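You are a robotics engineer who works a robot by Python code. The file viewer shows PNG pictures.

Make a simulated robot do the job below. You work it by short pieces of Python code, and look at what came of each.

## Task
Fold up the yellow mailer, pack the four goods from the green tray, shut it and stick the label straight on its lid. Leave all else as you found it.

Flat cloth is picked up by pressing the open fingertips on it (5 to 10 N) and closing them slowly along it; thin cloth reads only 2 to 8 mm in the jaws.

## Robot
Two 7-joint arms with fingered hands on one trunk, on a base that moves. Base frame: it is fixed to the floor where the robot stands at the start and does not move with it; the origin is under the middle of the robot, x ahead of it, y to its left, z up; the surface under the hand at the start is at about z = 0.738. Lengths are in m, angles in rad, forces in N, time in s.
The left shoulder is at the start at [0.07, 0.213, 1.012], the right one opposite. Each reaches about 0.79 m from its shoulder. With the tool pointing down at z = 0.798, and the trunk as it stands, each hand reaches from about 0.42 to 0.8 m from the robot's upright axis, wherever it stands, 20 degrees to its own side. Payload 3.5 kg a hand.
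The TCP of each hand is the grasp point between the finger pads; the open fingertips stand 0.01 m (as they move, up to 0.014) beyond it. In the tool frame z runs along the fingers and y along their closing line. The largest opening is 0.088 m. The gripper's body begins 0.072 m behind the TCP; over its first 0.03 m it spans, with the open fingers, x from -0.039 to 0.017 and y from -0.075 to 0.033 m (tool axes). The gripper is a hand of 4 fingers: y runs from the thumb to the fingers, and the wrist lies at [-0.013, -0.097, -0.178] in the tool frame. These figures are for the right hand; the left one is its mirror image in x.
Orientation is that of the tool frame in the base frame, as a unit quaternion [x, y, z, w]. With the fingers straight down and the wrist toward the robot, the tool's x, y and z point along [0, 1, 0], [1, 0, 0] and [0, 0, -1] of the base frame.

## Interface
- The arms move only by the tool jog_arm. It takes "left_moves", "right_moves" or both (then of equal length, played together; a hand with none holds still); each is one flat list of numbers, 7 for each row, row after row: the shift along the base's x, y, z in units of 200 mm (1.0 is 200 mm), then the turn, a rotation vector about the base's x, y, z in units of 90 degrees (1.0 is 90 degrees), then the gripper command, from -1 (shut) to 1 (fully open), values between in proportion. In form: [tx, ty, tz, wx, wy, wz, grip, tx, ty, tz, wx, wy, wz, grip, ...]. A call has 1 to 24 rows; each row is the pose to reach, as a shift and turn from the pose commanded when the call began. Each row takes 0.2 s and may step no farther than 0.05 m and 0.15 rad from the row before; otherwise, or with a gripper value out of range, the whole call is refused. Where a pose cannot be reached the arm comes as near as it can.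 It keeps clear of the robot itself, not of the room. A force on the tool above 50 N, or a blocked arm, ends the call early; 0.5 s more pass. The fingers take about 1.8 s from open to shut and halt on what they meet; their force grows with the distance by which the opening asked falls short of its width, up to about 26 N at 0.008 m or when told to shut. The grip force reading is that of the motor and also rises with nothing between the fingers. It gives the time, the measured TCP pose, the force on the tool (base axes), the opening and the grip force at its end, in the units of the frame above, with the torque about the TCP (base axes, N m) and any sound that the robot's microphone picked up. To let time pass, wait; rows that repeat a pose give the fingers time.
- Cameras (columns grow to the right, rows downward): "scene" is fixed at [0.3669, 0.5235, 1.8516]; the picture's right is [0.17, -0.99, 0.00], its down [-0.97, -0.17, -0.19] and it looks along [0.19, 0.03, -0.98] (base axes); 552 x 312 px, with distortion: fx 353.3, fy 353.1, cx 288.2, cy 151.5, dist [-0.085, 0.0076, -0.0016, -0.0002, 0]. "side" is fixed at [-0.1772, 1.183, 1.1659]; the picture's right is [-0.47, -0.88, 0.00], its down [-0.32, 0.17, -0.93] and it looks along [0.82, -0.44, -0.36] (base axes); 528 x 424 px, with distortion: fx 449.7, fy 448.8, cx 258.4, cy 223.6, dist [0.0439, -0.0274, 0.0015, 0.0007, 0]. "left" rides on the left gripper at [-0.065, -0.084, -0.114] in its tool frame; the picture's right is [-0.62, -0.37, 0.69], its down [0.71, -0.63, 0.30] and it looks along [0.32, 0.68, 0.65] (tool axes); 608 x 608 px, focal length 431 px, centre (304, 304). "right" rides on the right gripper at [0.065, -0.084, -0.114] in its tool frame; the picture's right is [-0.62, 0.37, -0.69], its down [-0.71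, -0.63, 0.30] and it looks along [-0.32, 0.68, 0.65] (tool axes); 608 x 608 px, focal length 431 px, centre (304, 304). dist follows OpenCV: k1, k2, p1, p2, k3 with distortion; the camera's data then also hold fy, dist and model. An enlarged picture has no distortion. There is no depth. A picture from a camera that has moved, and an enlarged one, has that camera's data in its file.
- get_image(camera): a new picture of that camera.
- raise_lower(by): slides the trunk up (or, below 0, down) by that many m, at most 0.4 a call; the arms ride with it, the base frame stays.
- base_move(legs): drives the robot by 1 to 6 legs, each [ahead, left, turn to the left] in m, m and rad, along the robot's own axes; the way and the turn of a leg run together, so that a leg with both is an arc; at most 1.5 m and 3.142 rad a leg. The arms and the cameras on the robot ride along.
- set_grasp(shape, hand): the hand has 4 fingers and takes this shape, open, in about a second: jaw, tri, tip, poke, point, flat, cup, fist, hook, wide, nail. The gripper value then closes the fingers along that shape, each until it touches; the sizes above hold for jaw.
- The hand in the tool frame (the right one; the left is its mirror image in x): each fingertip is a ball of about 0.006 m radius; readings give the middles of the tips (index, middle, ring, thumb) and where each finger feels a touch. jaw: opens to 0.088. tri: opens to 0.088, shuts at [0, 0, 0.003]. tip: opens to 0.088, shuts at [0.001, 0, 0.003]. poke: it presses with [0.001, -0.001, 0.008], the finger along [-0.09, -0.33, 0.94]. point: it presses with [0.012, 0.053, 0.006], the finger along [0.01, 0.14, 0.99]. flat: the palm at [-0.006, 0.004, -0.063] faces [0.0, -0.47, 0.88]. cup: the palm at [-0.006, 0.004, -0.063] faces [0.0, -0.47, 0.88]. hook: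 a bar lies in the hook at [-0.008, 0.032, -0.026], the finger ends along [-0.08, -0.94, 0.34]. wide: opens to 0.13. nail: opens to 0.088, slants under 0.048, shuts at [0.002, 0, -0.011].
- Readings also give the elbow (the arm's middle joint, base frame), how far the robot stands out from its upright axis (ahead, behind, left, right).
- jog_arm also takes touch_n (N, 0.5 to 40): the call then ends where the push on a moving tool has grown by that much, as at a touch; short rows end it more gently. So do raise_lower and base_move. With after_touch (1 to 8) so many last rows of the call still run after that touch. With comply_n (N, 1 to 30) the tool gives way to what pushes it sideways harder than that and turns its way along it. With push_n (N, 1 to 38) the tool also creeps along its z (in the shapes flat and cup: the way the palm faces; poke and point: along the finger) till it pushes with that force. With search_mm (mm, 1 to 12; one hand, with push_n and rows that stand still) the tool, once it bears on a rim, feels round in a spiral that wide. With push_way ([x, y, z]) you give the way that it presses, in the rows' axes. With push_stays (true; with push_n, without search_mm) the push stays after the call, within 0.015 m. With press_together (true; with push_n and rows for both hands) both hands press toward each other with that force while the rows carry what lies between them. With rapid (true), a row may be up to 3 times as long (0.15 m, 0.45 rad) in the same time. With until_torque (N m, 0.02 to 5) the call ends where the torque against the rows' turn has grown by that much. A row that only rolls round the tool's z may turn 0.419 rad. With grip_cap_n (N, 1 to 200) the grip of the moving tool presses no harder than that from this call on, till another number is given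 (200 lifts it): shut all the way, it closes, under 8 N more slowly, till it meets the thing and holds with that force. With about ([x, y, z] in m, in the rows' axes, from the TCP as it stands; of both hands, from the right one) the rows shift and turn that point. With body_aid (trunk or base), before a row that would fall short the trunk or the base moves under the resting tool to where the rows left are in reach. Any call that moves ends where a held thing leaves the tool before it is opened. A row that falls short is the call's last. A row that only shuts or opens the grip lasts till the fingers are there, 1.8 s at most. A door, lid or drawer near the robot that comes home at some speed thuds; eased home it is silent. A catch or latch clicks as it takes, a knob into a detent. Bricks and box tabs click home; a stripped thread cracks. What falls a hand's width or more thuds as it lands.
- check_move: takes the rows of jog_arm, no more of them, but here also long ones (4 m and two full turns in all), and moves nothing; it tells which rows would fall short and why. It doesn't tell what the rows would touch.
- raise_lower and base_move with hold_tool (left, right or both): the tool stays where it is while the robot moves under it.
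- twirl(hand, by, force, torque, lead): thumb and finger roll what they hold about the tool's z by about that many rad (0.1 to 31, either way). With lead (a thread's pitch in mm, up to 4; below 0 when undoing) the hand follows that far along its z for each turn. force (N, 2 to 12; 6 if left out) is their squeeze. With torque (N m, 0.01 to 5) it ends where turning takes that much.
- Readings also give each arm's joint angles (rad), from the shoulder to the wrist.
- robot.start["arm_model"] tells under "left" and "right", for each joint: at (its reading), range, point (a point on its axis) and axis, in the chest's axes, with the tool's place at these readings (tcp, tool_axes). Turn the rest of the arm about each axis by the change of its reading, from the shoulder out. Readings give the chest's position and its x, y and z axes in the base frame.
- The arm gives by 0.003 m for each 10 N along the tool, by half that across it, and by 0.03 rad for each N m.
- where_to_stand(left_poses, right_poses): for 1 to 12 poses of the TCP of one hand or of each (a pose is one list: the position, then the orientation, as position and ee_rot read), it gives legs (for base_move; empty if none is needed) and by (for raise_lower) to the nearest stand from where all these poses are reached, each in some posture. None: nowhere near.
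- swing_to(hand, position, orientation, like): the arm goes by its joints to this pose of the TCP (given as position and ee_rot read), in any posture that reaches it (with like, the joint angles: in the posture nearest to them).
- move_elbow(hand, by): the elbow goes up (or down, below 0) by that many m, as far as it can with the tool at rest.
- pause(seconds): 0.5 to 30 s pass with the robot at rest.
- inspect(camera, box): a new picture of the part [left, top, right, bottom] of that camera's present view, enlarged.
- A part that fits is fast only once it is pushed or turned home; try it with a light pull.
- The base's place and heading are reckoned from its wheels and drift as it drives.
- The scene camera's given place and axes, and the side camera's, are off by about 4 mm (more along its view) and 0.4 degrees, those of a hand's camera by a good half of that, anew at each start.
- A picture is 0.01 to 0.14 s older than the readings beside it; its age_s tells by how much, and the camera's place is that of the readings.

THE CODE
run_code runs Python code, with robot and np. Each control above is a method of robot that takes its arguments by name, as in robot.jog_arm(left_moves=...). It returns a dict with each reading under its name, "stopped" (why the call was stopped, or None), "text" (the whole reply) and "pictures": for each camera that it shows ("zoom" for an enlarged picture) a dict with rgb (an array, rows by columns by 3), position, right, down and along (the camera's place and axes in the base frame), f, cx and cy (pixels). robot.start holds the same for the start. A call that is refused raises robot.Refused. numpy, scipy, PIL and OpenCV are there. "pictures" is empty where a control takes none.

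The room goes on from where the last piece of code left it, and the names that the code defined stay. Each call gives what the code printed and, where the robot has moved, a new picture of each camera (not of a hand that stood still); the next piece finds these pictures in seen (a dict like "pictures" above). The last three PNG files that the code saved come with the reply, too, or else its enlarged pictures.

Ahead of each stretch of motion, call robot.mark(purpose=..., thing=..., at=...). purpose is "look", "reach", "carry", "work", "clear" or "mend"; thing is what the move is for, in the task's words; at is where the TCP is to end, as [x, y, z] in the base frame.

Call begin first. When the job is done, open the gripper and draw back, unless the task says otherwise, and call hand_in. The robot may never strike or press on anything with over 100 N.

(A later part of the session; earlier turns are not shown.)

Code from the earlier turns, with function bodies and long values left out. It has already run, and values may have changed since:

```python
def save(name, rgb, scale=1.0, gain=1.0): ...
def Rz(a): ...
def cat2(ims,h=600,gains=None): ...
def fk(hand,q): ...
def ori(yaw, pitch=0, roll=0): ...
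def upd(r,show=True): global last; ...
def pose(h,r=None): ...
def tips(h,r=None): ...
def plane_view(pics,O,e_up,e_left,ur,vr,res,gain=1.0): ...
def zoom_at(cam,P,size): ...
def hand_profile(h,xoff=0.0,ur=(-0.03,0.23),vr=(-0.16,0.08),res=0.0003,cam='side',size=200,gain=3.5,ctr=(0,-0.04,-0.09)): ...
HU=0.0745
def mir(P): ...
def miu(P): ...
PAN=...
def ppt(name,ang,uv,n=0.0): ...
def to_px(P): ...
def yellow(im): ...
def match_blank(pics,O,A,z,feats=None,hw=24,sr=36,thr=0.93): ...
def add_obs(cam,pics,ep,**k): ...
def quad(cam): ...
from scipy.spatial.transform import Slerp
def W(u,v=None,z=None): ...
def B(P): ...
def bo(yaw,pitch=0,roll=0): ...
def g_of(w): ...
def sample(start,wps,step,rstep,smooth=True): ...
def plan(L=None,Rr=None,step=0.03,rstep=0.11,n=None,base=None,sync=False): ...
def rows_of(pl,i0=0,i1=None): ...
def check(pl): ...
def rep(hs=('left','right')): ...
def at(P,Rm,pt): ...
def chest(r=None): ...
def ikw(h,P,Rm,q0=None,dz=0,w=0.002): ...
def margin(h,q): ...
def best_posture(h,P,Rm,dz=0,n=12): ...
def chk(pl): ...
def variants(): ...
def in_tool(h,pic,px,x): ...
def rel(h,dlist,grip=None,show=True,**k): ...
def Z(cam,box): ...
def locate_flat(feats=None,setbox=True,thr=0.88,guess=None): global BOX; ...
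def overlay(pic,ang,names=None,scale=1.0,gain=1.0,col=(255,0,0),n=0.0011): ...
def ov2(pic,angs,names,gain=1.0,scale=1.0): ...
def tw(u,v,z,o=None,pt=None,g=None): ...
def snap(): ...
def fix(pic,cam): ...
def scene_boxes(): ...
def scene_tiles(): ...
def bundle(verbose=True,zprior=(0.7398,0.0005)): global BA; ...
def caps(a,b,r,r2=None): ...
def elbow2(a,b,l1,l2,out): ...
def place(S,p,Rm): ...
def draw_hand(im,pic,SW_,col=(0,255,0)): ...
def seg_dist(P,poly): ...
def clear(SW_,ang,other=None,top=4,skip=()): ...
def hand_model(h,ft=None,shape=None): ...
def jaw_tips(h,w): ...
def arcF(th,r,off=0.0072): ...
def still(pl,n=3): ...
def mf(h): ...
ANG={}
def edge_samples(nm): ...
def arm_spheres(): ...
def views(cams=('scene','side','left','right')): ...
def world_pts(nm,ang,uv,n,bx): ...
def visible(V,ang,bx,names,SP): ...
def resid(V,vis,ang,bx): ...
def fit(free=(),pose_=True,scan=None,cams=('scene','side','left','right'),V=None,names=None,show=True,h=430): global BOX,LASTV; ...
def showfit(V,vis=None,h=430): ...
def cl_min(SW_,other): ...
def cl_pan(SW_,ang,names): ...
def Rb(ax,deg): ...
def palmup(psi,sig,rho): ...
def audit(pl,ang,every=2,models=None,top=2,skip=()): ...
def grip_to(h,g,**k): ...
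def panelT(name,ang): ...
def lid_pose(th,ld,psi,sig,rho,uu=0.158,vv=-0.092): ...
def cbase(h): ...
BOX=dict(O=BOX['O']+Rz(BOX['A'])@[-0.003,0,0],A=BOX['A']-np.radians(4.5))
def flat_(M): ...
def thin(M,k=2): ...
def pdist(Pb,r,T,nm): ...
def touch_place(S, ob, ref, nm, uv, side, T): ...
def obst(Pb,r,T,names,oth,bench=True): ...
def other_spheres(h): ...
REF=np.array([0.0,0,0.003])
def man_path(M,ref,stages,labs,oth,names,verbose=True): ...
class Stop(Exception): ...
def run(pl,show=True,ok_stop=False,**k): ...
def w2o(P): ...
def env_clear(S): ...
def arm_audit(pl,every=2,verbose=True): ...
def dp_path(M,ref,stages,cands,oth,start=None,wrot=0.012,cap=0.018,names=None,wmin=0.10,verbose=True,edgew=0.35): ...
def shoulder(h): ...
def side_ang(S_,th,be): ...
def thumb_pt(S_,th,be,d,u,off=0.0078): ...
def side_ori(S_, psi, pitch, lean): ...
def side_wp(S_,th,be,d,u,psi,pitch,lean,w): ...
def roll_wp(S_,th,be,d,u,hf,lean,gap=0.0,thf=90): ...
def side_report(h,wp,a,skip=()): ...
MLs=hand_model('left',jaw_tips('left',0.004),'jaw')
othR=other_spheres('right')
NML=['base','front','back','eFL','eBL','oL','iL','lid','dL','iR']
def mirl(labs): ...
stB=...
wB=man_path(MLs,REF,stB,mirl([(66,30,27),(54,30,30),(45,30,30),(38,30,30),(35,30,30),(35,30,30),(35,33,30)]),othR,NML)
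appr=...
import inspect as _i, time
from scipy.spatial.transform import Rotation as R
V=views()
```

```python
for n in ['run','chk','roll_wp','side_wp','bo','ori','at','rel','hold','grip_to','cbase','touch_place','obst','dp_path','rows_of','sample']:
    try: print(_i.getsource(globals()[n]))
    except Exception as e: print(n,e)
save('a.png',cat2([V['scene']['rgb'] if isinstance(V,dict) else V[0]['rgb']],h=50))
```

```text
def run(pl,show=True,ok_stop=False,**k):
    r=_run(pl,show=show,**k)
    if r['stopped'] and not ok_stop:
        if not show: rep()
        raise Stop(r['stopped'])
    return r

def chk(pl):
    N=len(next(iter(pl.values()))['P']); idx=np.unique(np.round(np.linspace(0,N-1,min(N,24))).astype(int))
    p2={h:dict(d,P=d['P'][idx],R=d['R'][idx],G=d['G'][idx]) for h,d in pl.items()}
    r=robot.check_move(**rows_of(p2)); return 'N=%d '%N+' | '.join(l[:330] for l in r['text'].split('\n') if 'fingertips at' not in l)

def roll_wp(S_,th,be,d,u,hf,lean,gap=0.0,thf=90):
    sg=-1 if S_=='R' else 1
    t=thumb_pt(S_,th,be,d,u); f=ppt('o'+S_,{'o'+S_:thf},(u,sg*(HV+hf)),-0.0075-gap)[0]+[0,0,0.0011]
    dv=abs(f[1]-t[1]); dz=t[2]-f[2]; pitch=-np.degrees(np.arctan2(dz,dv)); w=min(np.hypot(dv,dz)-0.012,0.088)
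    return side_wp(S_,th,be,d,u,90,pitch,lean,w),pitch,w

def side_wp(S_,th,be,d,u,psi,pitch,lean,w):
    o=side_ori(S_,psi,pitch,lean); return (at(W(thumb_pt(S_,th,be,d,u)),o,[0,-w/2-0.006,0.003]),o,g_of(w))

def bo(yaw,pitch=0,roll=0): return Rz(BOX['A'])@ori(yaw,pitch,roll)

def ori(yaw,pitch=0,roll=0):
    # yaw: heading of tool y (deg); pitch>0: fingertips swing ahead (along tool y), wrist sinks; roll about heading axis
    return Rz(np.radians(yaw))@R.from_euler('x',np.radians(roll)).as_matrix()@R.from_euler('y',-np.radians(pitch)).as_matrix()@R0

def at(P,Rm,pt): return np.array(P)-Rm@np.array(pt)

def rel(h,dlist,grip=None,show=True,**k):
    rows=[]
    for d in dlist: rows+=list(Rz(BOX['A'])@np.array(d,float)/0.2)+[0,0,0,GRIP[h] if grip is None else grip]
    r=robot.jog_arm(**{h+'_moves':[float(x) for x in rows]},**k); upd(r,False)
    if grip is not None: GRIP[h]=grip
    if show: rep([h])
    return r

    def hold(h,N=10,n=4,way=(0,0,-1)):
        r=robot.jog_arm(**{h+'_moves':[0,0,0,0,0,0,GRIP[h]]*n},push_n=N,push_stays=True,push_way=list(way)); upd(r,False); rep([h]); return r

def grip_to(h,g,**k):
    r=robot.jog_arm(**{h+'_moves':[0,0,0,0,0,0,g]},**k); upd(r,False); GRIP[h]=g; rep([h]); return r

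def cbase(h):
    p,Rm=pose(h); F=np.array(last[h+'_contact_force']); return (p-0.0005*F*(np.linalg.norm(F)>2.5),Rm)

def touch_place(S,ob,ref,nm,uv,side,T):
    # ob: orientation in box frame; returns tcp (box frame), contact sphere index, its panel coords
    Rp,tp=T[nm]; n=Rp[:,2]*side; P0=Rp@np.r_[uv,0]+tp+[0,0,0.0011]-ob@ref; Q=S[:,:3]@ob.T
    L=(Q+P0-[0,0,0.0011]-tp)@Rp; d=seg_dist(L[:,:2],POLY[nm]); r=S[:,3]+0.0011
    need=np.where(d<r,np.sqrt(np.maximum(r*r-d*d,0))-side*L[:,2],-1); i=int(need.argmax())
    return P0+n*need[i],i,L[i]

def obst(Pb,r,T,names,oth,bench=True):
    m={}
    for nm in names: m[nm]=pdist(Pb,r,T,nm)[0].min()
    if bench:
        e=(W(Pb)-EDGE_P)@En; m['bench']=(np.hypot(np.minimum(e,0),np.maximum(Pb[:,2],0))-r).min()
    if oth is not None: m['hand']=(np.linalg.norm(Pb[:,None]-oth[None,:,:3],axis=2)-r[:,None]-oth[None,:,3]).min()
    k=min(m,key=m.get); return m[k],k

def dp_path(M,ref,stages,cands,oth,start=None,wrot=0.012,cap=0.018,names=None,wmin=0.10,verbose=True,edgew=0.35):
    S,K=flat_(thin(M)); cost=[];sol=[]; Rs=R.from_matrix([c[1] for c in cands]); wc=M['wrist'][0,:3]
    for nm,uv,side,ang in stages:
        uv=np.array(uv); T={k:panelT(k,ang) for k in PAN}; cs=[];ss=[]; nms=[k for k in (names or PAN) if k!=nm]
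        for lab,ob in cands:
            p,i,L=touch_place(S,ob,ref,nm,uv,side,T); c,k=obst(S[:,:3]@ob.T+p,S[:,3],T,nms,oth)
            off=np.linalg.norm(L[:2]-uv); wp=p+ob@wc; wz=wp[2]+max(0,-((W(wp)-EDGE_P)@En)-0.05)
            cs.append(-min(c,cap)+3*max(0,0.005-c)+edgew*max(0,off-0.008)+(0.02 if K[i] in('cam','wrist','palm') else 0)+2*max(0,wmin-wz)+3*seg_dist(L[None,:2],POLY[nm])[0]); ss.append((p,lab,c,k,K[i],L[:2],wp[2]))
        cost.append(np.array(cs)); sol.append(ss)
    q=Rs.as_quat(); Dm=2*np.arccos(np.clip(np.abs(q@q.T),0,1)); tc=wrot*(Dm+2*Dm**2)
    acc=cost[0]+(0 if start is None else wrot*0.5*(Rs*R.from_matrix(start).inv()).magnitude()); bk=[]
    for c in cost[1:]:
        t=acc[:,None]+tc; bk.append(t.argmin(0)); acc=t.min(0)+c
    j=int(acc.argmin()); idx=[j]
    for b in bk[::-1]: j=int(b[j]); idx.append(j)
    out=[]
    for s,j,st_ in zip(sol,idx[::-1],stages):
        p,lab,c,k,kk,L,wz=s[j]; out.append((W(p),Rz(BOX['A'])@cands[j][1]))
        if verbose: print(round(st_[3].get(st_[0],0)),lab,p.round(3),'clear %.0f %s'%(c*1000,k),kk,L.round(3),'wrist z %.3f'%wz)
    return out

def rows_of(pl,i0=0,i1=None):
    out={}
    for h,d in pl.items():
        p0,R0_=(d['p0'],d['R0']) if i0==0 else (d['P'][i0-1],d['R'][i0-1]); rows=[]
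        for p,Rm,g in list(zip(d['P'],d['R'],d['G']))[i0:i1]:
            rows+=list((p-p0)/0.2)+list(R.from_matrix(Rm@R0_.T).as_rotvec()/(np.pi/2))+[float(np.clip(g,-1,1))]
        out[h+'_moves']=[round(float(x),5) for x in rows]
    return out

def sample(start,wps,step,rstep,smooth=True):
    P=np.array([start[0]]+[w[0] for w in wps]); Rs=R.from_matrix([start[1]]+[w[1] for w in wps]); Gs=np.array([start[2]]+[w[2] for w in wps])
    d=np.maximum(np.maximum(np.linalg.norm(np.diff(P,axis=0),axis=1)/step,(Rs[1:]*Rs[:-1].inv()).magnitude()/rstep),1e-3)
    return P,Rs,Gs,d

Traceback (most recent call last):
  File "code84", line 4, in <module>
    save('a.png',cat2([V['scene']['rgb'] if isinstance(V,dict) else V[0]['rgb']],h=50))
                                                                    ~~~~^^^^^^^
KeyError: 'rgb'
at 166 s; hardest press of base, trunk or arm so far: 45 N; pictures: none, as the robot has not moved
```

```python
import linecache
p,Rm=pose('left'); Ub=Rz(BOX['A'])[:,0]; Vb=Rz(BOX['A'])[:,1]
res={}
for key,labs in {'a':[(54,30,27),(50,30,30),(45,30,30),(38,30,30),(35,30,30),(35,30,30),(35,33,30)],
             'b':[(60,28,15),(54,30,24),(45,30,30),(38,30,30),(35,30,30),(35,30,30),(35,33,30)],
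             'c':[(48,30,30),(46,30,30),(42,30,30),(38,30,30),(35,30,30),(35,30,30),(35,33,30)]}.items():
    print(key)
    w_=man_path(MLs,REF,stB,mirl(labs),othR,NML)
    ap=[(p+[0,0,0.02],Rm,g_of(0.012)),(W(0.02,0.13,0.045),bo(-62,14,-10),g_of(0.006)),(W(0.06,0.215,0.04),w_[0][1],g_of(0.004)),(w_[0][0]+0.014*Ub+0.04*Vb+[0,0,0.003],w_[0][1]),(w_[0][0]+0.010*Ub,w_[0][1])]
    pl2=plan(L=ap+w_); print(chk(pl2)); arm_audit(pl2); res[key]=(ap,w_)
print(np.round(last['left_joint angles'],2), B(last['left_elbow']) if 'left_elbow' in last else [k for k in last if 'left' in k])
```

```text
a
0 [0.109 0.166 0.022] clear 9 bench thumb [0.109 0.184]
25 [0.078 0.166 0.035] clear 21 bench index [0.133 0.158]
50 [0.059 0.158 0.046] clear 30 oL index [0.11  0.163]
75 [0.045 0.14  0.054] clear 38 oL index [0.111 0.165]
100 [0.039 0.116 0.058] clear 34 back index [0.111 0.167]
118 [0.04  0.098 0.057] clear 26 back index [0.129 0.166]
133 [0.046 0.083 0.054] clear 20 back index [0.129 0.168]
N=17 every row is in reach
left arm clearance 70 mm ('bench', 10) lowest wrist 0.112
b
0 [0.109 0.166 0.023] clear 10 bench thumb [0.111 0.184]
25 [0.081 0.167 0.034] clear 20 oL index [0.132 0.157]
50 [0.059 0.158 0.046] clear 30 oL index [0.11  0.163]
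75 [0.045 0.14  0.054] clear 38 oL index [0.111 0.165]
100 [0.039 0.116 0.058] clear 34 back index [0.111 0.167]
118 [0.04  0.098 0.057] clear 26 back index [0.129 0.166]
133 [0.046 0.083 0.054] clear 20 back index [0.129 0.168]
N=18 every row is in reach
left arm clearance 83 mm ('bench', 12) lowest wrist 0.125
c
0 [0.111 0.166 0.021] clear 7 bench thumb [0.108 0.183]
25 [0.079 0.166 0.035] clear 21 bench thumb [0.101 0.178]
50 [0.058 0.158 0.047] clear 30 oL index [0.111 0.162]
75 [0.045 0.14  0.054] clear 38 oL index [0.111 0.165]
100 [0.039 0.116 0.058] clear 34 back index [0.111 0.167]
118 [0.04  0.098 0.057] clear 26 back index [0.129 0.166]
133 [0.046 0.083 0.054] clear 20 back index [0.129 0.168]
N=18 every row is in reach
left arm clearance 64 mm ('bench', 12) lowest wrist 0.106
[ 1.97  0.34  0.43  1.78 -0.17 -0.08 -1.36] [-0.1565  0.267   0.4213]
at 166 s; hardest press of base, trunk or arm so far: 45 N; pictures: scene, side
```

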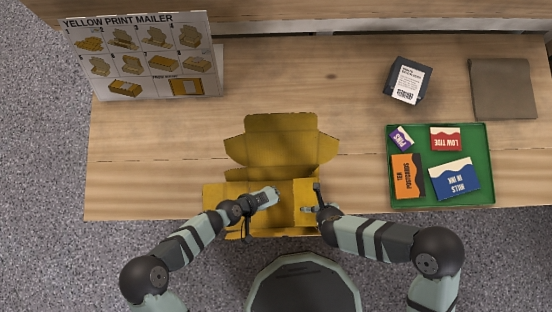

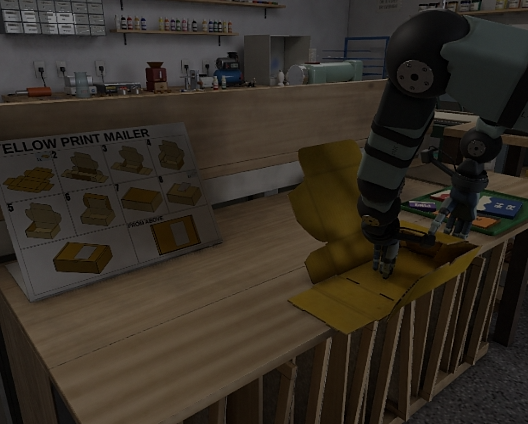

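```python
appr,wB=res['b']
pl=plan(L=appr,step=0.024,rstep=0.13,base={'left':cbase('left')}); audit(pl,ANG,1,top=3)
```

```text
0 l: thumb/base 14 index/base 15 middle/base 16
1 l: thumb/base 24 index/base 25 middle/base 25
2 l: thumb/base 26 thumb/bench 28 middle/base 28
3 l: thumb/base 28 thumb/oL 29 thumb/bench 31
4 l: thumb/oL 31 thumb/bench 33 middle/oL 34
5 l: thumb/oL 31 thumb/bench 33 ring/eBL 33
6 l: ring/eBL 25 thumb/oL 29 thumb/rL 31
7 l: ring/eBL 17 middle/eBL 27 thumb/iL 28
8 l: ring/eBL 22 middle/eBL 24 thumb/iL 26
9 l: middle/eBL 18 index/eBL 21 thumb/iL 23
10 l: index/eBL 7 middle/eBL 17 thumb/bench 20
11 l: thumb/bench 15 index/eBL 16 ring/bench 18
12 l: thumb/bench 12 index/eBL 16 ring/bench 16
13 l: thumb/eBL 5 thumb/bench 10 index/eBL 11
at 166 s; hardest press of base, trunk or arm so far: 45 N; pictures: none, as the robot has not moved
```

```python
robot.mark(purpose="reach",thing="yellow mailer's left back ear",at=appr[-1][0].round(3).tolist())
r=run(pl,ok_stop=True)
if not r['stopped']:
    robot.mark(purpose="work",thing="yellow mailer: fold the left back ear in",at=wB[-1][0].round(3).tolist())
    run(plan(L=wB[:5],step=0.016,rstep=0.12),ok_stop=True)
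    ANG.update(eBL=98); V=views(); fit(['back','eBL','front','oR','rR','iR'],scan={'eBL':np.arange(60,125,4.),'back':np.arange(50,80,3.)},V=V,h=330)
```

```text
t 170.1 stopped: None ["left joints allow a turn about the tool's z of: [0.175, -2.618]", 'hardest press of base, trunk or arm so far: 45 N', 'stops so far: 1']
  left tcp [0.1189 0.1673 0.0194] idx [0.1191 0.158  0.022 ] thb [0.1137 0.1726 0.0132] F [-0.2 -0.3  0.7] w 0.0027 g 0.0 q [ 1.38  0.58  0.84  0.78 -0.6  -0.91 -1.14] {}
  right tcp [-0.0173 -0.085   0.0613] F [-0.2  1.2  7.4]
t 172.9 stopped: None ["left joints allow a turn about the tool's z of: [2.793, -4.712]", 'hardest press of base, trunk or arm so far: 45 N', 'stops so far: 1']
  left tcp [0.04   0.1181 0.0618] idx [0.0445 0.108  0.0645] thb [0.0322 0.1191 0.056 ] F [-0.2  0.7  0. ] w 0.0027 g 0.1 q [ 1.71  0.92  0.65  1.79 -0.46 -0.1  -1.13] {'left_touch': [[-0.0093, 0.0088, 0.0093], None, None, None]}
  right tcp [-0.0167 -0.0853  0.0605] F [-2.7 -0.   6.9]
box [0.4007 0.5434] 16.49 moved [-5.6  3.2] 3.91 {'front': 71.4, 'eFL': -11.1, 'eFR': 132.4, 'back': 57.0, 'lid': 0.4, 'dR': 15.7, 'eBR': 132.3, 'eBL': 95.7, 'tuck': 0.9, 'oR': 99.2, 'rR': 40.5, 'iR': 38.4} med 0.59 n 554
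at 173 s; hardest press of base, trunk or arm so far: 45 N; pictures: scene, left, side, fit.png
```

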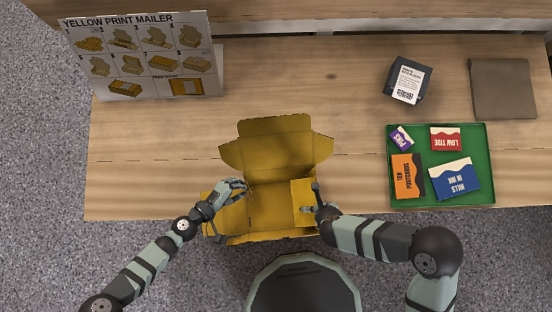

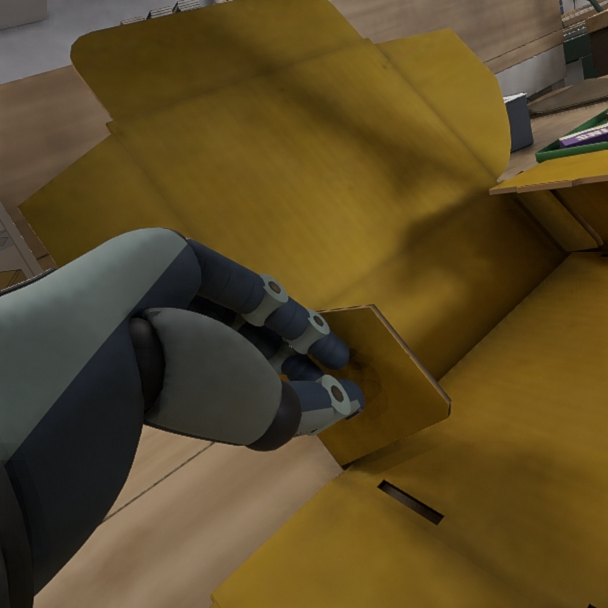

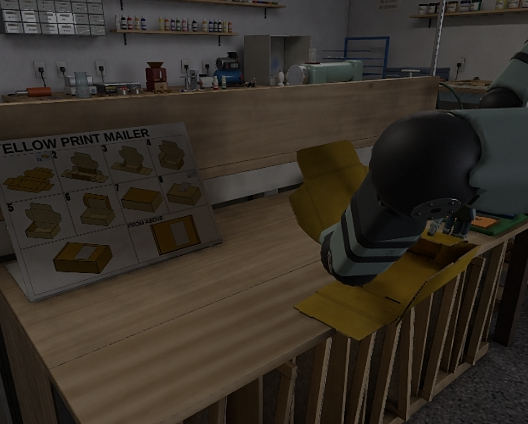

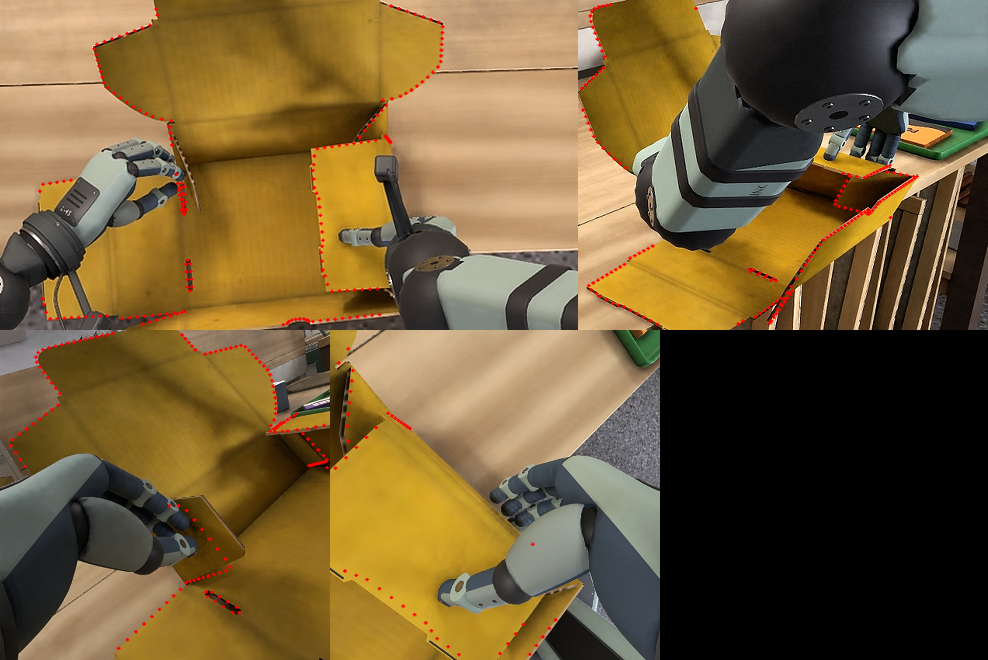

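```python
othR=other_spheres('right')
stB2=[('eBL',(0.104,0.167),-1,dict(ANG,back=57,eBL=a)) for a in (108,120,132)]
w2=man_path(MLs,REF,stB2,mirl([(39,30,30),(39,30,30),(39,33,30)]),othR,NML)
print(B(pose('left')[0]))
pl=plan(L=w2,step=0.012); print(chk(pl))
r=run(pl,touch_n=6,ok_stop=True)
ANG.update(eBL=128); V=views(); fit(['back','eBL','front','oR','rR','iR'],scan={'eBL':np.arange(100,140,4.),'back':np.arange(50,80,3.)},V=V,h=330)
```

```text
108 [0.042 0.108 0.06 ] clear 30 back index [0.129 0.167]
120 [0.044 0.096 0.058] clear 26 back index [0.129 0.168]
132 [0.048 0.084 0.055] clear 21 back index [0.129 0.169]
[0.0533 0.1115 0.0618]
N=4 every row is in reach
t 174.8 stopped: None ["left joints allow a turn about the tool's z of: [3.316, -4.538]", 'hardest press of base, trunk or arm so far: 45 N', 'stops so far: 1']
  left tcp [0.0468 0.0843 0.0556] idx [0.0514 0.0765 0.0595] thb [0.0393 0.0855 0.0495] F [ 0.4  0.5 -0.6] w 0.0033 g 0.1 q [ 1.64  0.88  0.67  1.83 -0.54  0.02 -1.18] {'left_touch': [None, [0.0093, 0.0236, 0.0009], None, None]}
  right tcp [-0.017  -0.0877  0.0603] F [-1.5 -0.1  5.4]
box [0.4007 0.5431] 16.37 moved [-0.1 -0.3] -0.11 {'front': 71.7, 'eFL': -11.1, 'eFR': 132.4, 'back': 57.3, 'lid': 0.4, 'dR': 15.7, 'eBR': 132.3, 'eBL': 134.3, 'tuck': 0.9, 'oR': 98.8, 'rR': 42.0, 'iR': 36.9} med 0.59 n 561
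at 175 s; hardest press of base, trunk or arm so far: 45 N; pictures: scene, left, side, fit.png
```

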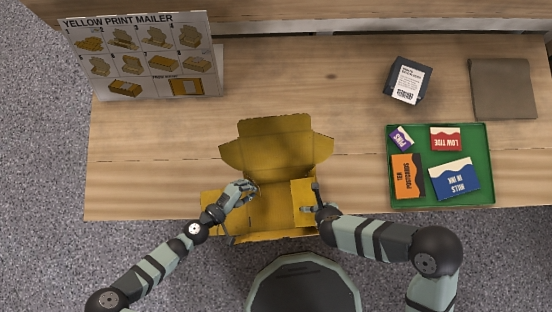

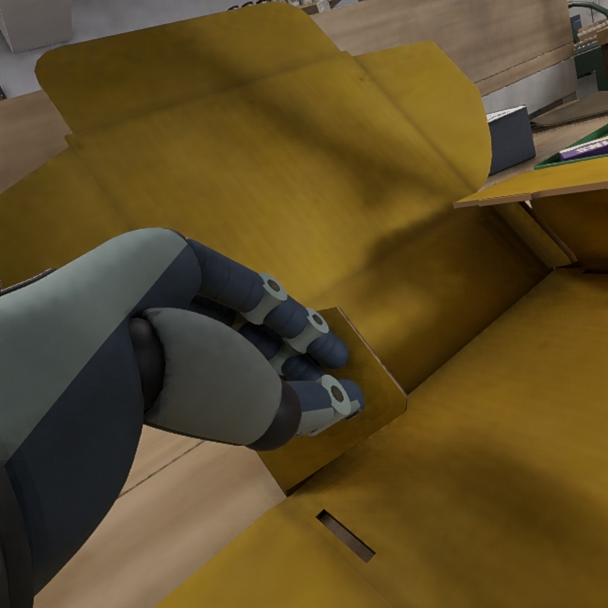

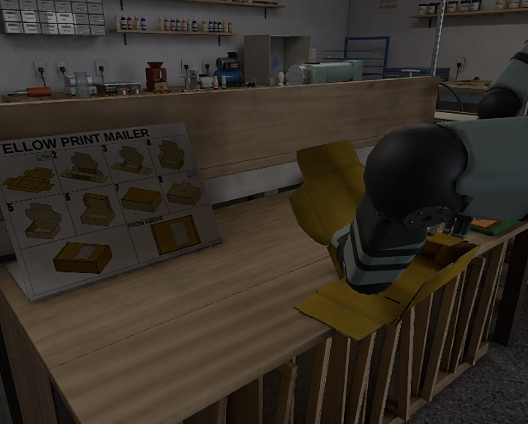

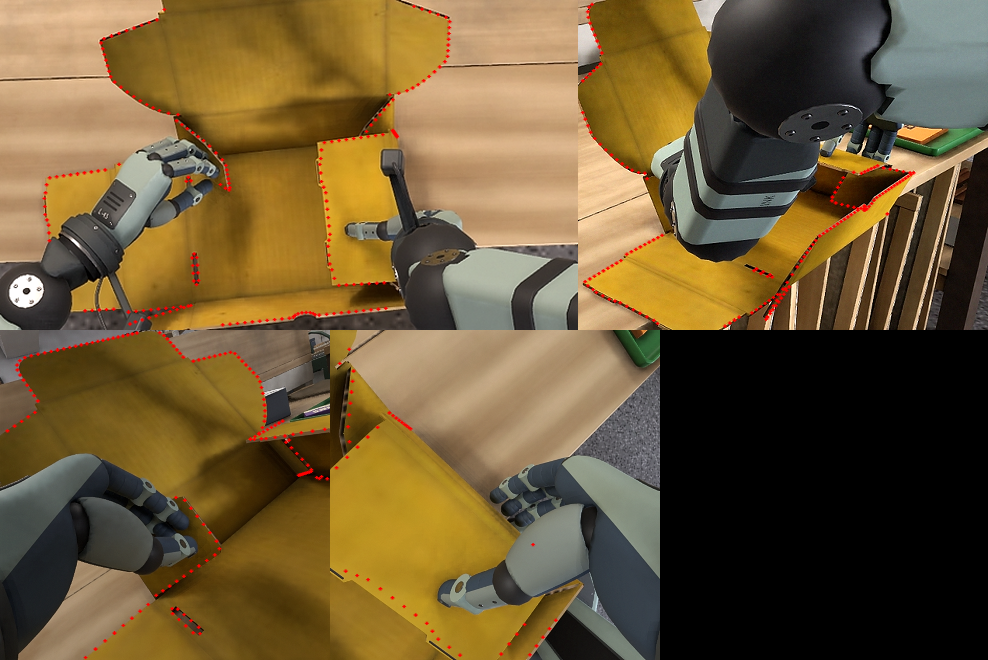

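```python
def ear_pinch(nm,ang,a=0.05,b=0.04,l=21,tilt=0,off=0.0):
    Rp,tp=panelT(nm,ang); sb=1 if nm[1]=='B' else -1; sv=1 if nm[2]=='L' else -1
    up=Rp@np.array([sb,0,0.]); out=Rp@np.array([0,sv,0.]); n=Rp[:,2]
    P=ppt(nm,ang,(sb*(HU+b),sv*(0.1107+a)),off)[0]+[0,0,0.0011]
    z=-np.cos(np.radians(l))*up-np.sin(np.radians(l))*out; y=n.copy(); t=np.radians(tilt)
    y,z=np.cos(t)*y-np.sin(t)*z,np.cos(t)*z+np.sin(t)*y
    o=Rz(BOX['A'])@np.c_[np.cross(y,z),y,z]
    return W(P),o
A0=dict(ANG,eBL=68); A1=dict(ANG,back=91,eBL=92)
for l in (21,28):
  for nm_,A in (('start',A0),('mid',dict(ANG,back=75,eBL=85)),('end',A1)):
    P_,o_=ear_pinch('eBL',A,0.05,0.04,l)
    print(l,nm_,B(P_).round(3),side_report('left',(P_,o_,g_of(0.036 if nm_=='start' else 0.002)),A))
  P0,o0=ear_pinch('eBL',A0,0.05,0.04,l); P1,o1=ear_pinch('eBL',A1,0.05,0.04,l)
  pl=plan(L=[(P0-o0[:,2]*0.045,o0),(P0,o0),(P1,o1)]); print(chk(pl)); arm_audit(pl)
```

```text
21 start [0.057 0.129 0.06 ] thumb/eBL 17 index/eBL 17 middle/eBL 17 ring/eBL 17 wrist/dL 17 palm/dL 24 | env 46 bench
21 mid [0.037 0.115 0.053] ring/eBL -0 middle/eBL -0 index/eBL -0 thumb/eBL -0 ring/back 22 ring/lid 26 | env 43 bench
21 end [0.024 0.109 0.04 ] thumb/eBL -0 middle/eBL -0 index/eBL -0 ring/eBL -0 ring/back 21 ring/lid 24 | env 29 bench
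N=22 every row is in reach
left arm clearance 100 mm ('bench', 0) lowest wrist 0.140
28 start [0.057 0.129 0.06 ] thumb/eBL 17 middle/eBL 17 index/eBL 17 ring/eBL 17 ring/back 29 wrist/dL 31 | env 46 bench
28 mid [0.037 0.115 0.053] middle/eBL -0 index/eBL -0 thumb/eBL -0 ring/eBL -0 ring/back 23 ring/lid 28 | env 42 bench
28 end [0.024 0.109 0.04 ] index/eBL -0 ring/eBL -0 thumb/eBL -0 middle/eBL -0 ring/back 22 ring/lid 25 | env 29 bench
N=22 every row is in reach
left arm clearance 100 mm ('bench', 0) lowest wrist 0.140
at 175 s; hardest press of base, trunk or arm so far: 45 N; pictures: scene, side
```

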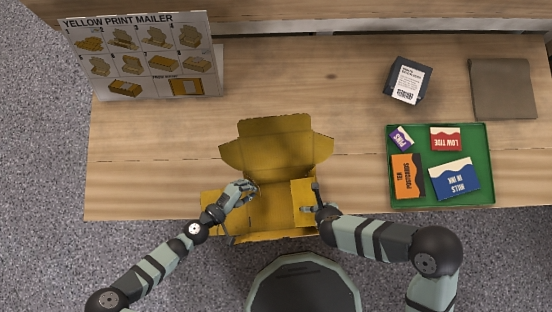

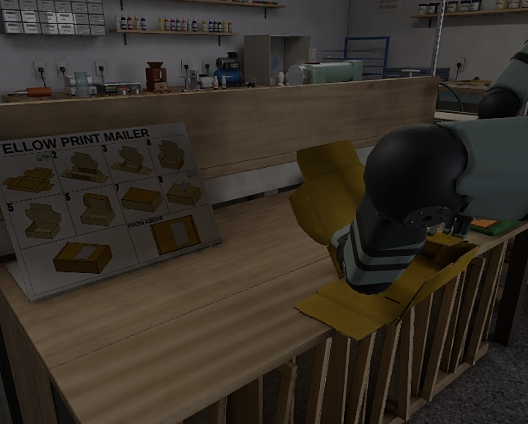

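```python
A0=dict(ANG,eBL=80); P0,o0=ear_pinch('eBL',A0,0.05,0.04,26)
p,Rm=pose('left'); mid=Slerp([0,1],R.from_matrix([Rm,o0]))([0.4]).as_matrix()[0]
pre=P0-o0[:,2]*0.040
wp=[(W(0.040,0.112,0.074),mid,g_of(0.006)),(pre,o0,g_of(0.044))]
pl=plan(L=wp,step=0.016,rstep=0.12); print(chk(pl)); audit(pl,dict(ANG,eBL=68),1,top=3,skip=('eBL',)); print(B(pre),side_report('left',wp[-1],dict(ANG,eBL=68)))
robot.mark(purpose="reach",thing="yellow mailer's left back ear, as a handle for the back wall",at=P0.round(3).tolist())
run(still(pl,1))
ANG.update(eBL=68); V=views(); fit(['back','eBL','front','oR','rR','iR'],scan={'eBL':np.arange(50,100,4.),'back':np.arange(50,80,3.)},V=V,h=330)
```

```text
N=12 every row is in reach
0 l: ring/back 25 ring/lid 27 ring/dL 27
1 l: ring/back 28 ring/lid 29 ring/dL 29
2 l: ring/back 31 ring/lid 32 ring/dL 32
3 l: ring/back 35 ring/dL 35 ring/lid 35
4 l: ring/dL 38 ring/back 38 ring/lid 38
5 l: ring/dL 38 ring/lid 38 ring/back 38
6 l: ring/back 38 ring/dL 38 ring/lid 39
7 l: ring/dL 38 ring/lid 39 ring/back 39
8 l: ring/lid 39 ring/dL 39 ring/back 40
9 l: ring/lid 40 ring/dL 41 ring/back 42
10 l: ring/lid 42 ring/dL 43 ring/back 44
11 l: ring/lid 44 ring/dL 45 ring/back 47
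[0.0596 0.1224 0.101 ] thumb/eBL 18 middle/eBL 35 ring/eBL 36 index/eBL 38 ring/lid 44 ring/dL 45 | env 89 bench
t 178.5 stopped: None ["left joints allow a turn about the tool's z of: [2.618, -3.491]", 'hardest press of base, trunk or arm so far: 45 N', 'stops so far: 1']
  left tcp [0.0578 0.1215 0.0997] idx [0.0481 0.0953 0.0996] thb [0.062  0.1505 0.0956] F [-0.4  0.6  0.4] w 0.0429 g 0.1 q [ 1.98  0.39  0.4   1.24 -0.34 -1.08 -1.55] {}
  right tcp [-0.0176 -0.0879  0.0624] F [-0.5  0.5  5.9]
box [0.4011 0.5433] 16.46 moved [0.5 0.1] 0.09 {'front': 71.3, 'eFL': -11.1, 'eFR': 132.4, 'back': 57.5, 'lid': 0.4, 'dR': 15.7, 'eBR': 132.3, 'eBL': 67.4, 'tuck': 0.9, 'oR': 99.4, 'rR': 43.0, 'iR': 34.7} med 0.62 n 705
at 179 s; hardest press of base, trunk or arm so far: 45 N; pictures: scene, left, side, fit.png
```

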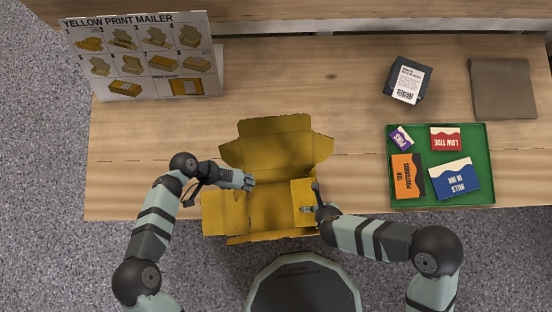

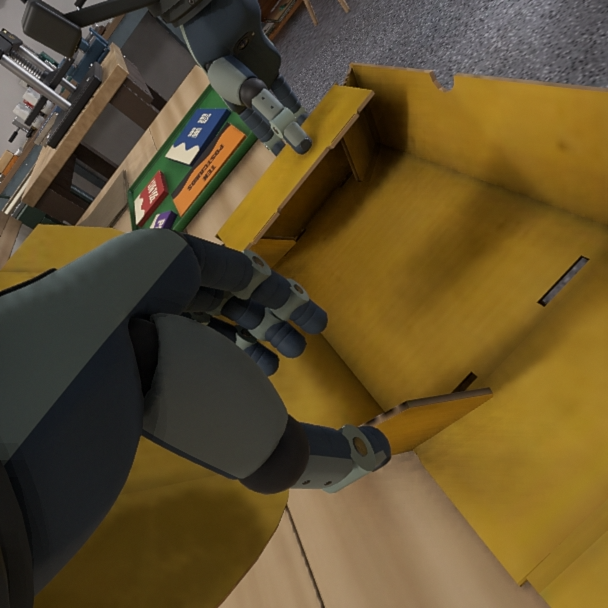

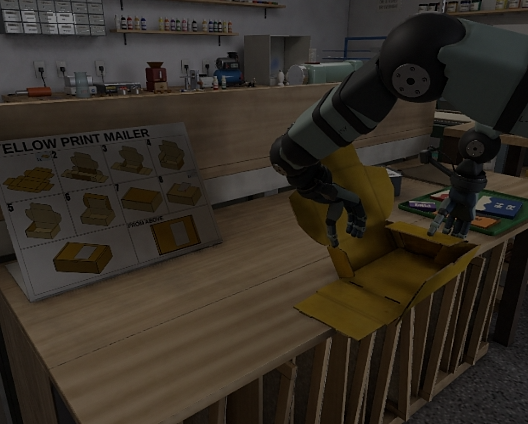

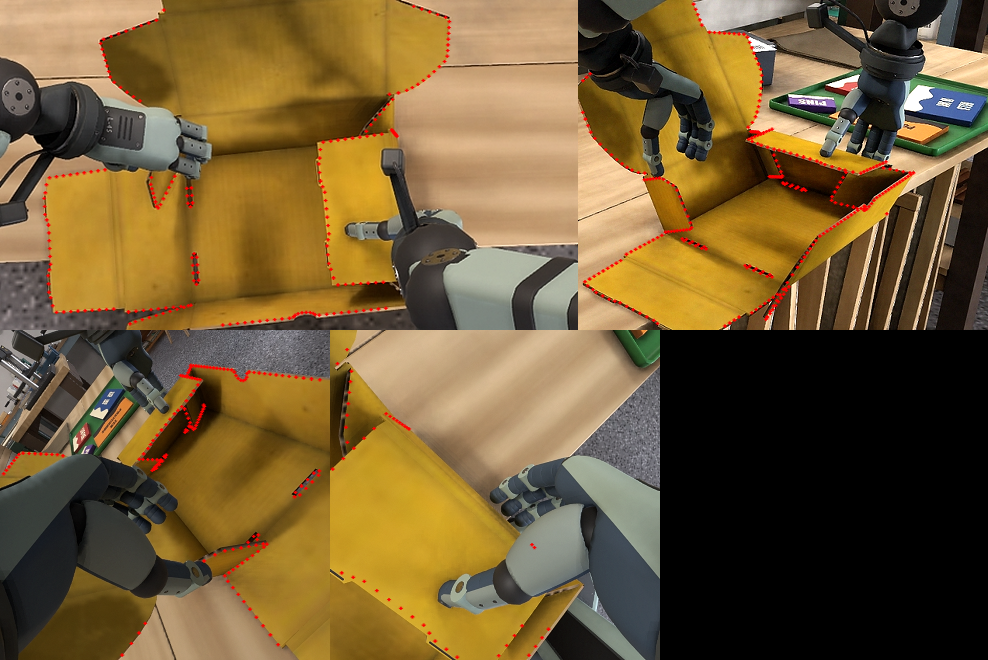

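```python
a=Z('left',[200,40,420,290]); 
P0,o0=ear_pinch('eBL',dict(ANG,eBL=80),0.05,0.04,26)
pl=plan(L=[(P0+(pose('left')[0]-P0)*0.35,o0,g_of(0.04)),(P0,o0,g_of(0.03))],step=0.012)
run(pl,show=False)
grip_to('left',-1)
print(mf('left'))
ANG.update(eBL=80); V=views(); fit(['back','eBL','front'],V=V,show=False)
save('a.png',cat2([a['rgb'],Z('side',[300,190,490,330])['rgb']],600,gains=[1.6,3]))
```

```text
t 181.5 stopped: None ["left joints allow a turn about the tool's z of: [2.443, -3.491]", 'hardest press of base, trunk or arm so far: 45 N', 'stops so far: 1']
  left tcp [0.0548 0.1199 0.0615] idx [0.0493 0.1192 0.0593] thb [0.0557 0.1287 0.0574] F [-0.4 -1.7  0. ] w 0.0 g 25.9 q [ 1.9   0.37  0.38  1.22 -0.35 -1.03 -1.58] {'left_touch': [[-0.0049, -0.0038, 0.003], [0.0103, -0.0011, 0.0018], [0.0243, -0.0006, 0.0013], [-0.0004, -0.0049, 0.0026]]}
  right tcp [-0.018  -0.0881  0.0623] F [-0.2  0.6  6.3]
[ 0.02  0.16 -0.13]
box [0.401  0.5434] 16.45 moved [-0.1  0.1] -0.01 {'front': 71.4, 'eFL': -11.1, 'eFR': 132.4, 'back': 57.4, 'lid': 0.4, 'dR': 15.7, 'eBR': 132.3, 'eBL': 77.7, 'tuck': 0.9, 'oR': 99.4, 'rR': 43.0, 'iR': 34.7} med 0.68 n 705
at 182 s; hardest press of base, trunk or arm so far: 45 N; pictures: scene, left, side, a.png
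```

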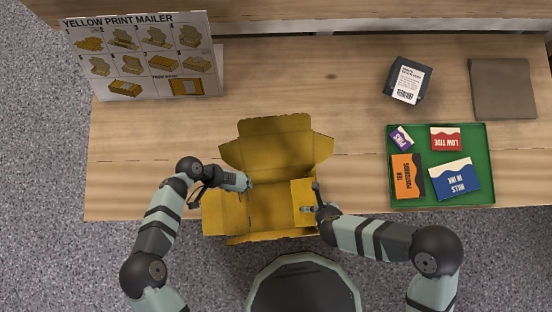

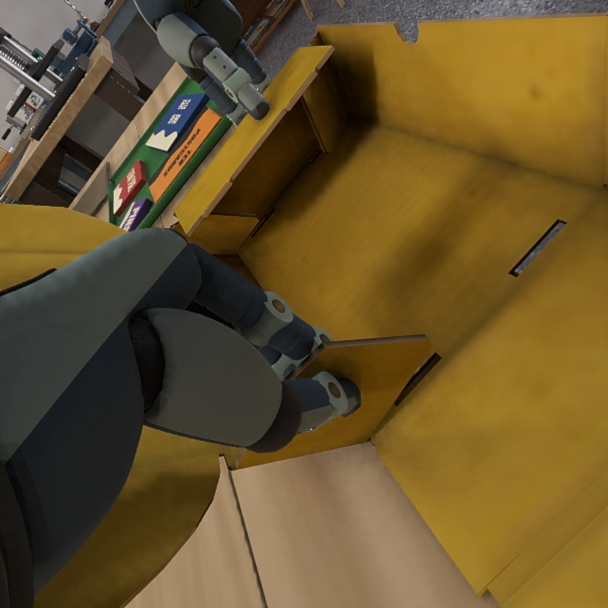

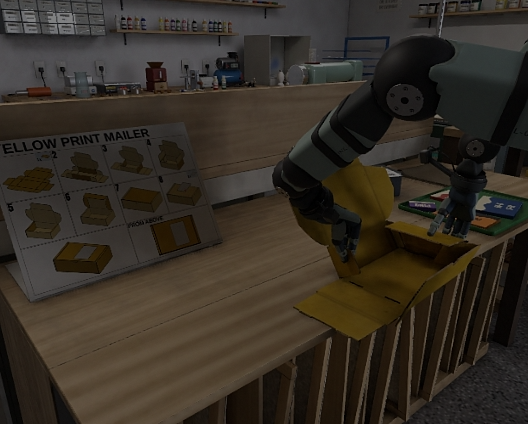

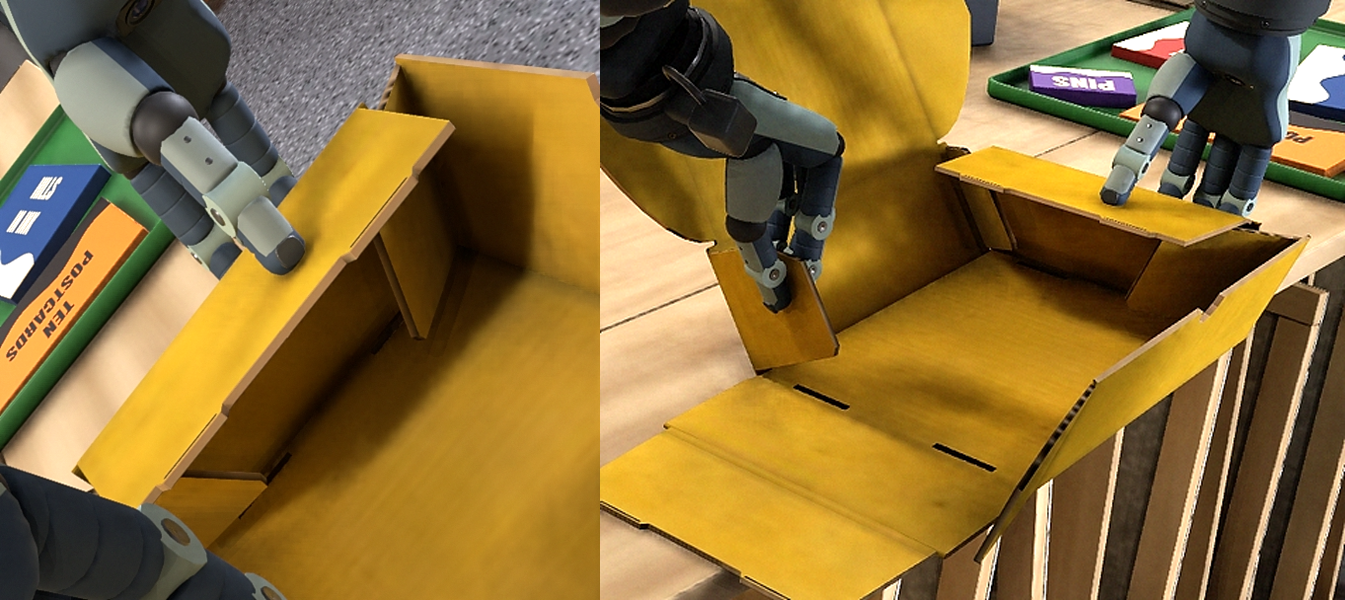

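```python
print(B(tips('right')).round(4), mf('right'))
w,pit,ww=roll_wp('R',89,89,0.043,-0.02,0.036,8,0.0005); print(B(w[0]).round(4),pit,ww,B(cbase('right')[0]).round(4))
pl=plan(Rr=[w],step=0.004,n=4,base={'right':cbase('right')})
robot.mark(purpose="work",thing="yellow mailer: set the right outer wall upright",at=w[0].round(3).tolist())
run(still(pl,2)); print(B(tips('right')).round(4), mf('right'))
ANG.update(oR=92); V=views(); fit(['oR','rR','iR','back','eBR','front','eFR','eBL'],scan={'oR':np.arange(84,102,2.),'eFR':np.arange(90,136,4.),'eBR':np.arange(90,136,4.)},V=V,h=330)
```

```text
[[-0.0109 -0.1181  0.0374]
 [-0.0247 -0.1181  0.0366]
 [-0.0402 -0.1183  0.0364]
 [-0.0185 -0.0546  0.0818]] [-1.1   0.17  5.34]
[-0.017  -0.0962  0.0633] -40.99687982791727 0.060335246512571966 [-0.0177 -0.0884  0.0591]
t 183.4 stopped: None ["right joints allow a turn about the tool's z of: [2.269, -1.047]", 'hardest press of base, trunk or arm so far: 45 N', 'stops so far: 1']
  left tcp [0.0549 0.1195 0.0618] F [-0.5 -1.3  0. ]
  right tcp [-0.0167 -0.0983  0.0649] idx [-0.0084 -0.1236  0.0394] thb [-0.0192 -0.0684  0.088 ] F [1.  0.1 1.8] w 0.0603 g 0.0 q [ 2.2   0.26  0.69  2.06  0.66 -0.11  1.68] {'right_touch': [None, None, None, [0.0003, -0.0366, 0.007]]}
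[[-0.0084 -0.1236  0.0394]
 [-0.0221 -0.1242  0.0381]
 [-0.036  -0.125   0.0391]
 [-0.0192 -0.0684  0.088 ]] [0.54 0.6  2.77]
box [0.4005 0.5437] 16.79 moved [-0.4  0.5] 0.34 {'front': 70.6, 'eFL': -11.1, 'eFR': 114.3, 'back': 55.9, 'lid': 0.4, 'dR': 15.7, 'eBR': 119.3, 'eBL': 78.1, 'tuck': 0.9, 'oR': 91.8, 'rR': 43.3, 'iR': 33.9} med 0.59 n 727
at 183 s; hardest press of base, trunk or arm so far: 45 N; pictures: scene, right, side, fit.png
```

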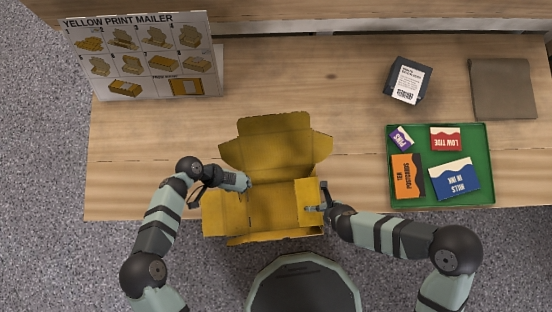

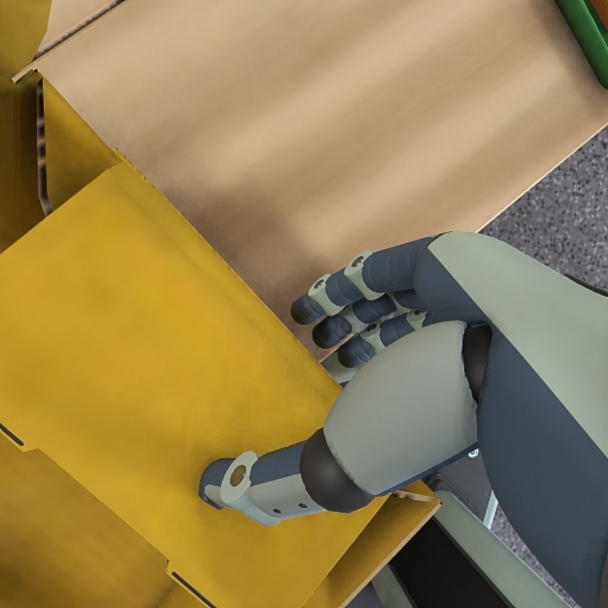

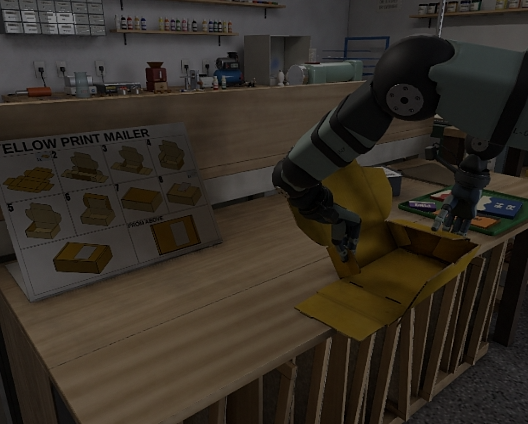

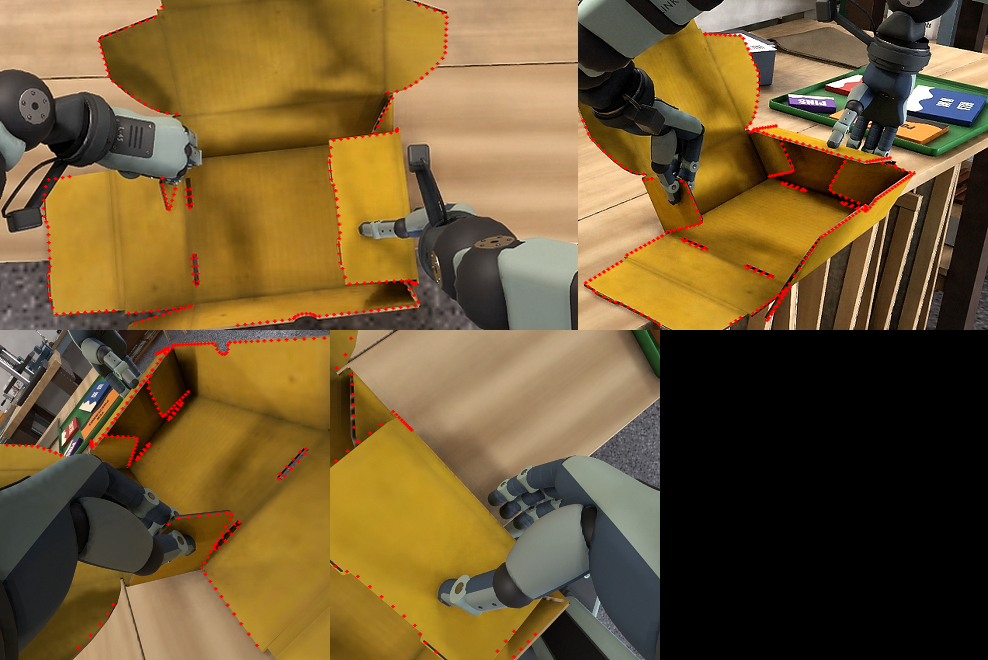

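```python
def ride(h,nm,ang0,angs,bias=None):
    p,Rm=pose(h); Rb=Rz(BOX['A']); R0p,t0=panelT(nm,ang0)
    pl_=R0p.T@(B(p)-[0,0,0.0011]-t0); Rl=R0p.T@Rb.T@Rm; out=[]
    for i,a in enumerate(angs):
        Rp,tp=panelT(nm,dict(ang0,**a)); b_=np.zeros(3) if bias is None else np.array(bias)*(i+1)/len(angs)
        out.append((W(Rp@pl_+tp+[0,0,0.0011]+b_),Rb@Rp@Rl))
    return out
A0=dict(ANG,back=56.7,eBL=78)
wp=ride('left','eBL',A0,[dict(back=b_,eBL=e_) for b_,e_ in ((65,82),(73,85),(82,88),(90,89))],bias=(0,0,-0.0015))
print([B(w[0]).round(4) for w in wp]); pl=plan(L=wp,step=0.006,rstep=0.07); print(chk(pl))
robot.mark(purpose="work",thing="yellow mailer: set the back wall upright",at=wp[-1][0].round(3).tolist())
run(still(pl,2),ok_stop=True); print(mf('left'),mf('right'))
ANG.update(back=89,eBL=89,eBR=95); V=views(); fit(['oR','rR','iR','back','eBR','front','eFR','eBL','lid'],scan={'back':np.arange(74,96,2.),'eFR':np.arange(90,136,4.),'eBR':np.arange(86,136,4.)},V=V,h=330)
```

```text
[array([0.047 , 0.1152, 0.0583]), array([0.0391, 0.1126, 0.0536]), array([0.0312, 0.1101, 0.047 ]), array([0.0251, 0.1092, 0.0402])]
N=9 every row is in reach
t 185.8 stopped: None ["left joints allow a turn about the tool's z of: [1.571, -2.443]", 'hardest press of base, trunk or arm so far: 45 N', 'stops so far: 1']
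  left tcp [0.0262 0.1086 0.042 ] idx [0.023  0.1073 0.0371] thb [0.0272 0.1163 0.0403] F [-1.4 -0.5  4.5] w 0.0 g 26.7 q [ 2.14  0.45  0.21  1.96 -0.34  0.01 -2.04] {'left_touch': [[-0.005, -0.0012, 0.0033], [0.0087, -0.0012, 0.0028], [0.0227, 0.0005, -0.0002], [0.0002, -0.0043, 0.0024]]}
  right tcp [-0.0168 -0.0996  0.0663] F [ 0.2 -1.2  5.2]
[-1.84 -0.39  4.8 ] [ 0.67 -1.06  6.21]
box [0.4007 0.5437] 16.79 moved [ 0.2 -0.1] 0.0 {'front': 71.0, 'eFL': -11.1, 'eFR': 111.5, 'back': 90.0, 'lid': -0.7, 'dR': 15.7, 'eBR': 89.7, 'eBL': 90.9, 'tuck': 0.9, 'oR': 91.0, 'rR': 44.1, 'iR': 34.9} med 0.7 n 701
at 186 s; hardest press of base, trunk or arm so far: 45 N; pictures: scene, left, side, fit.png
```

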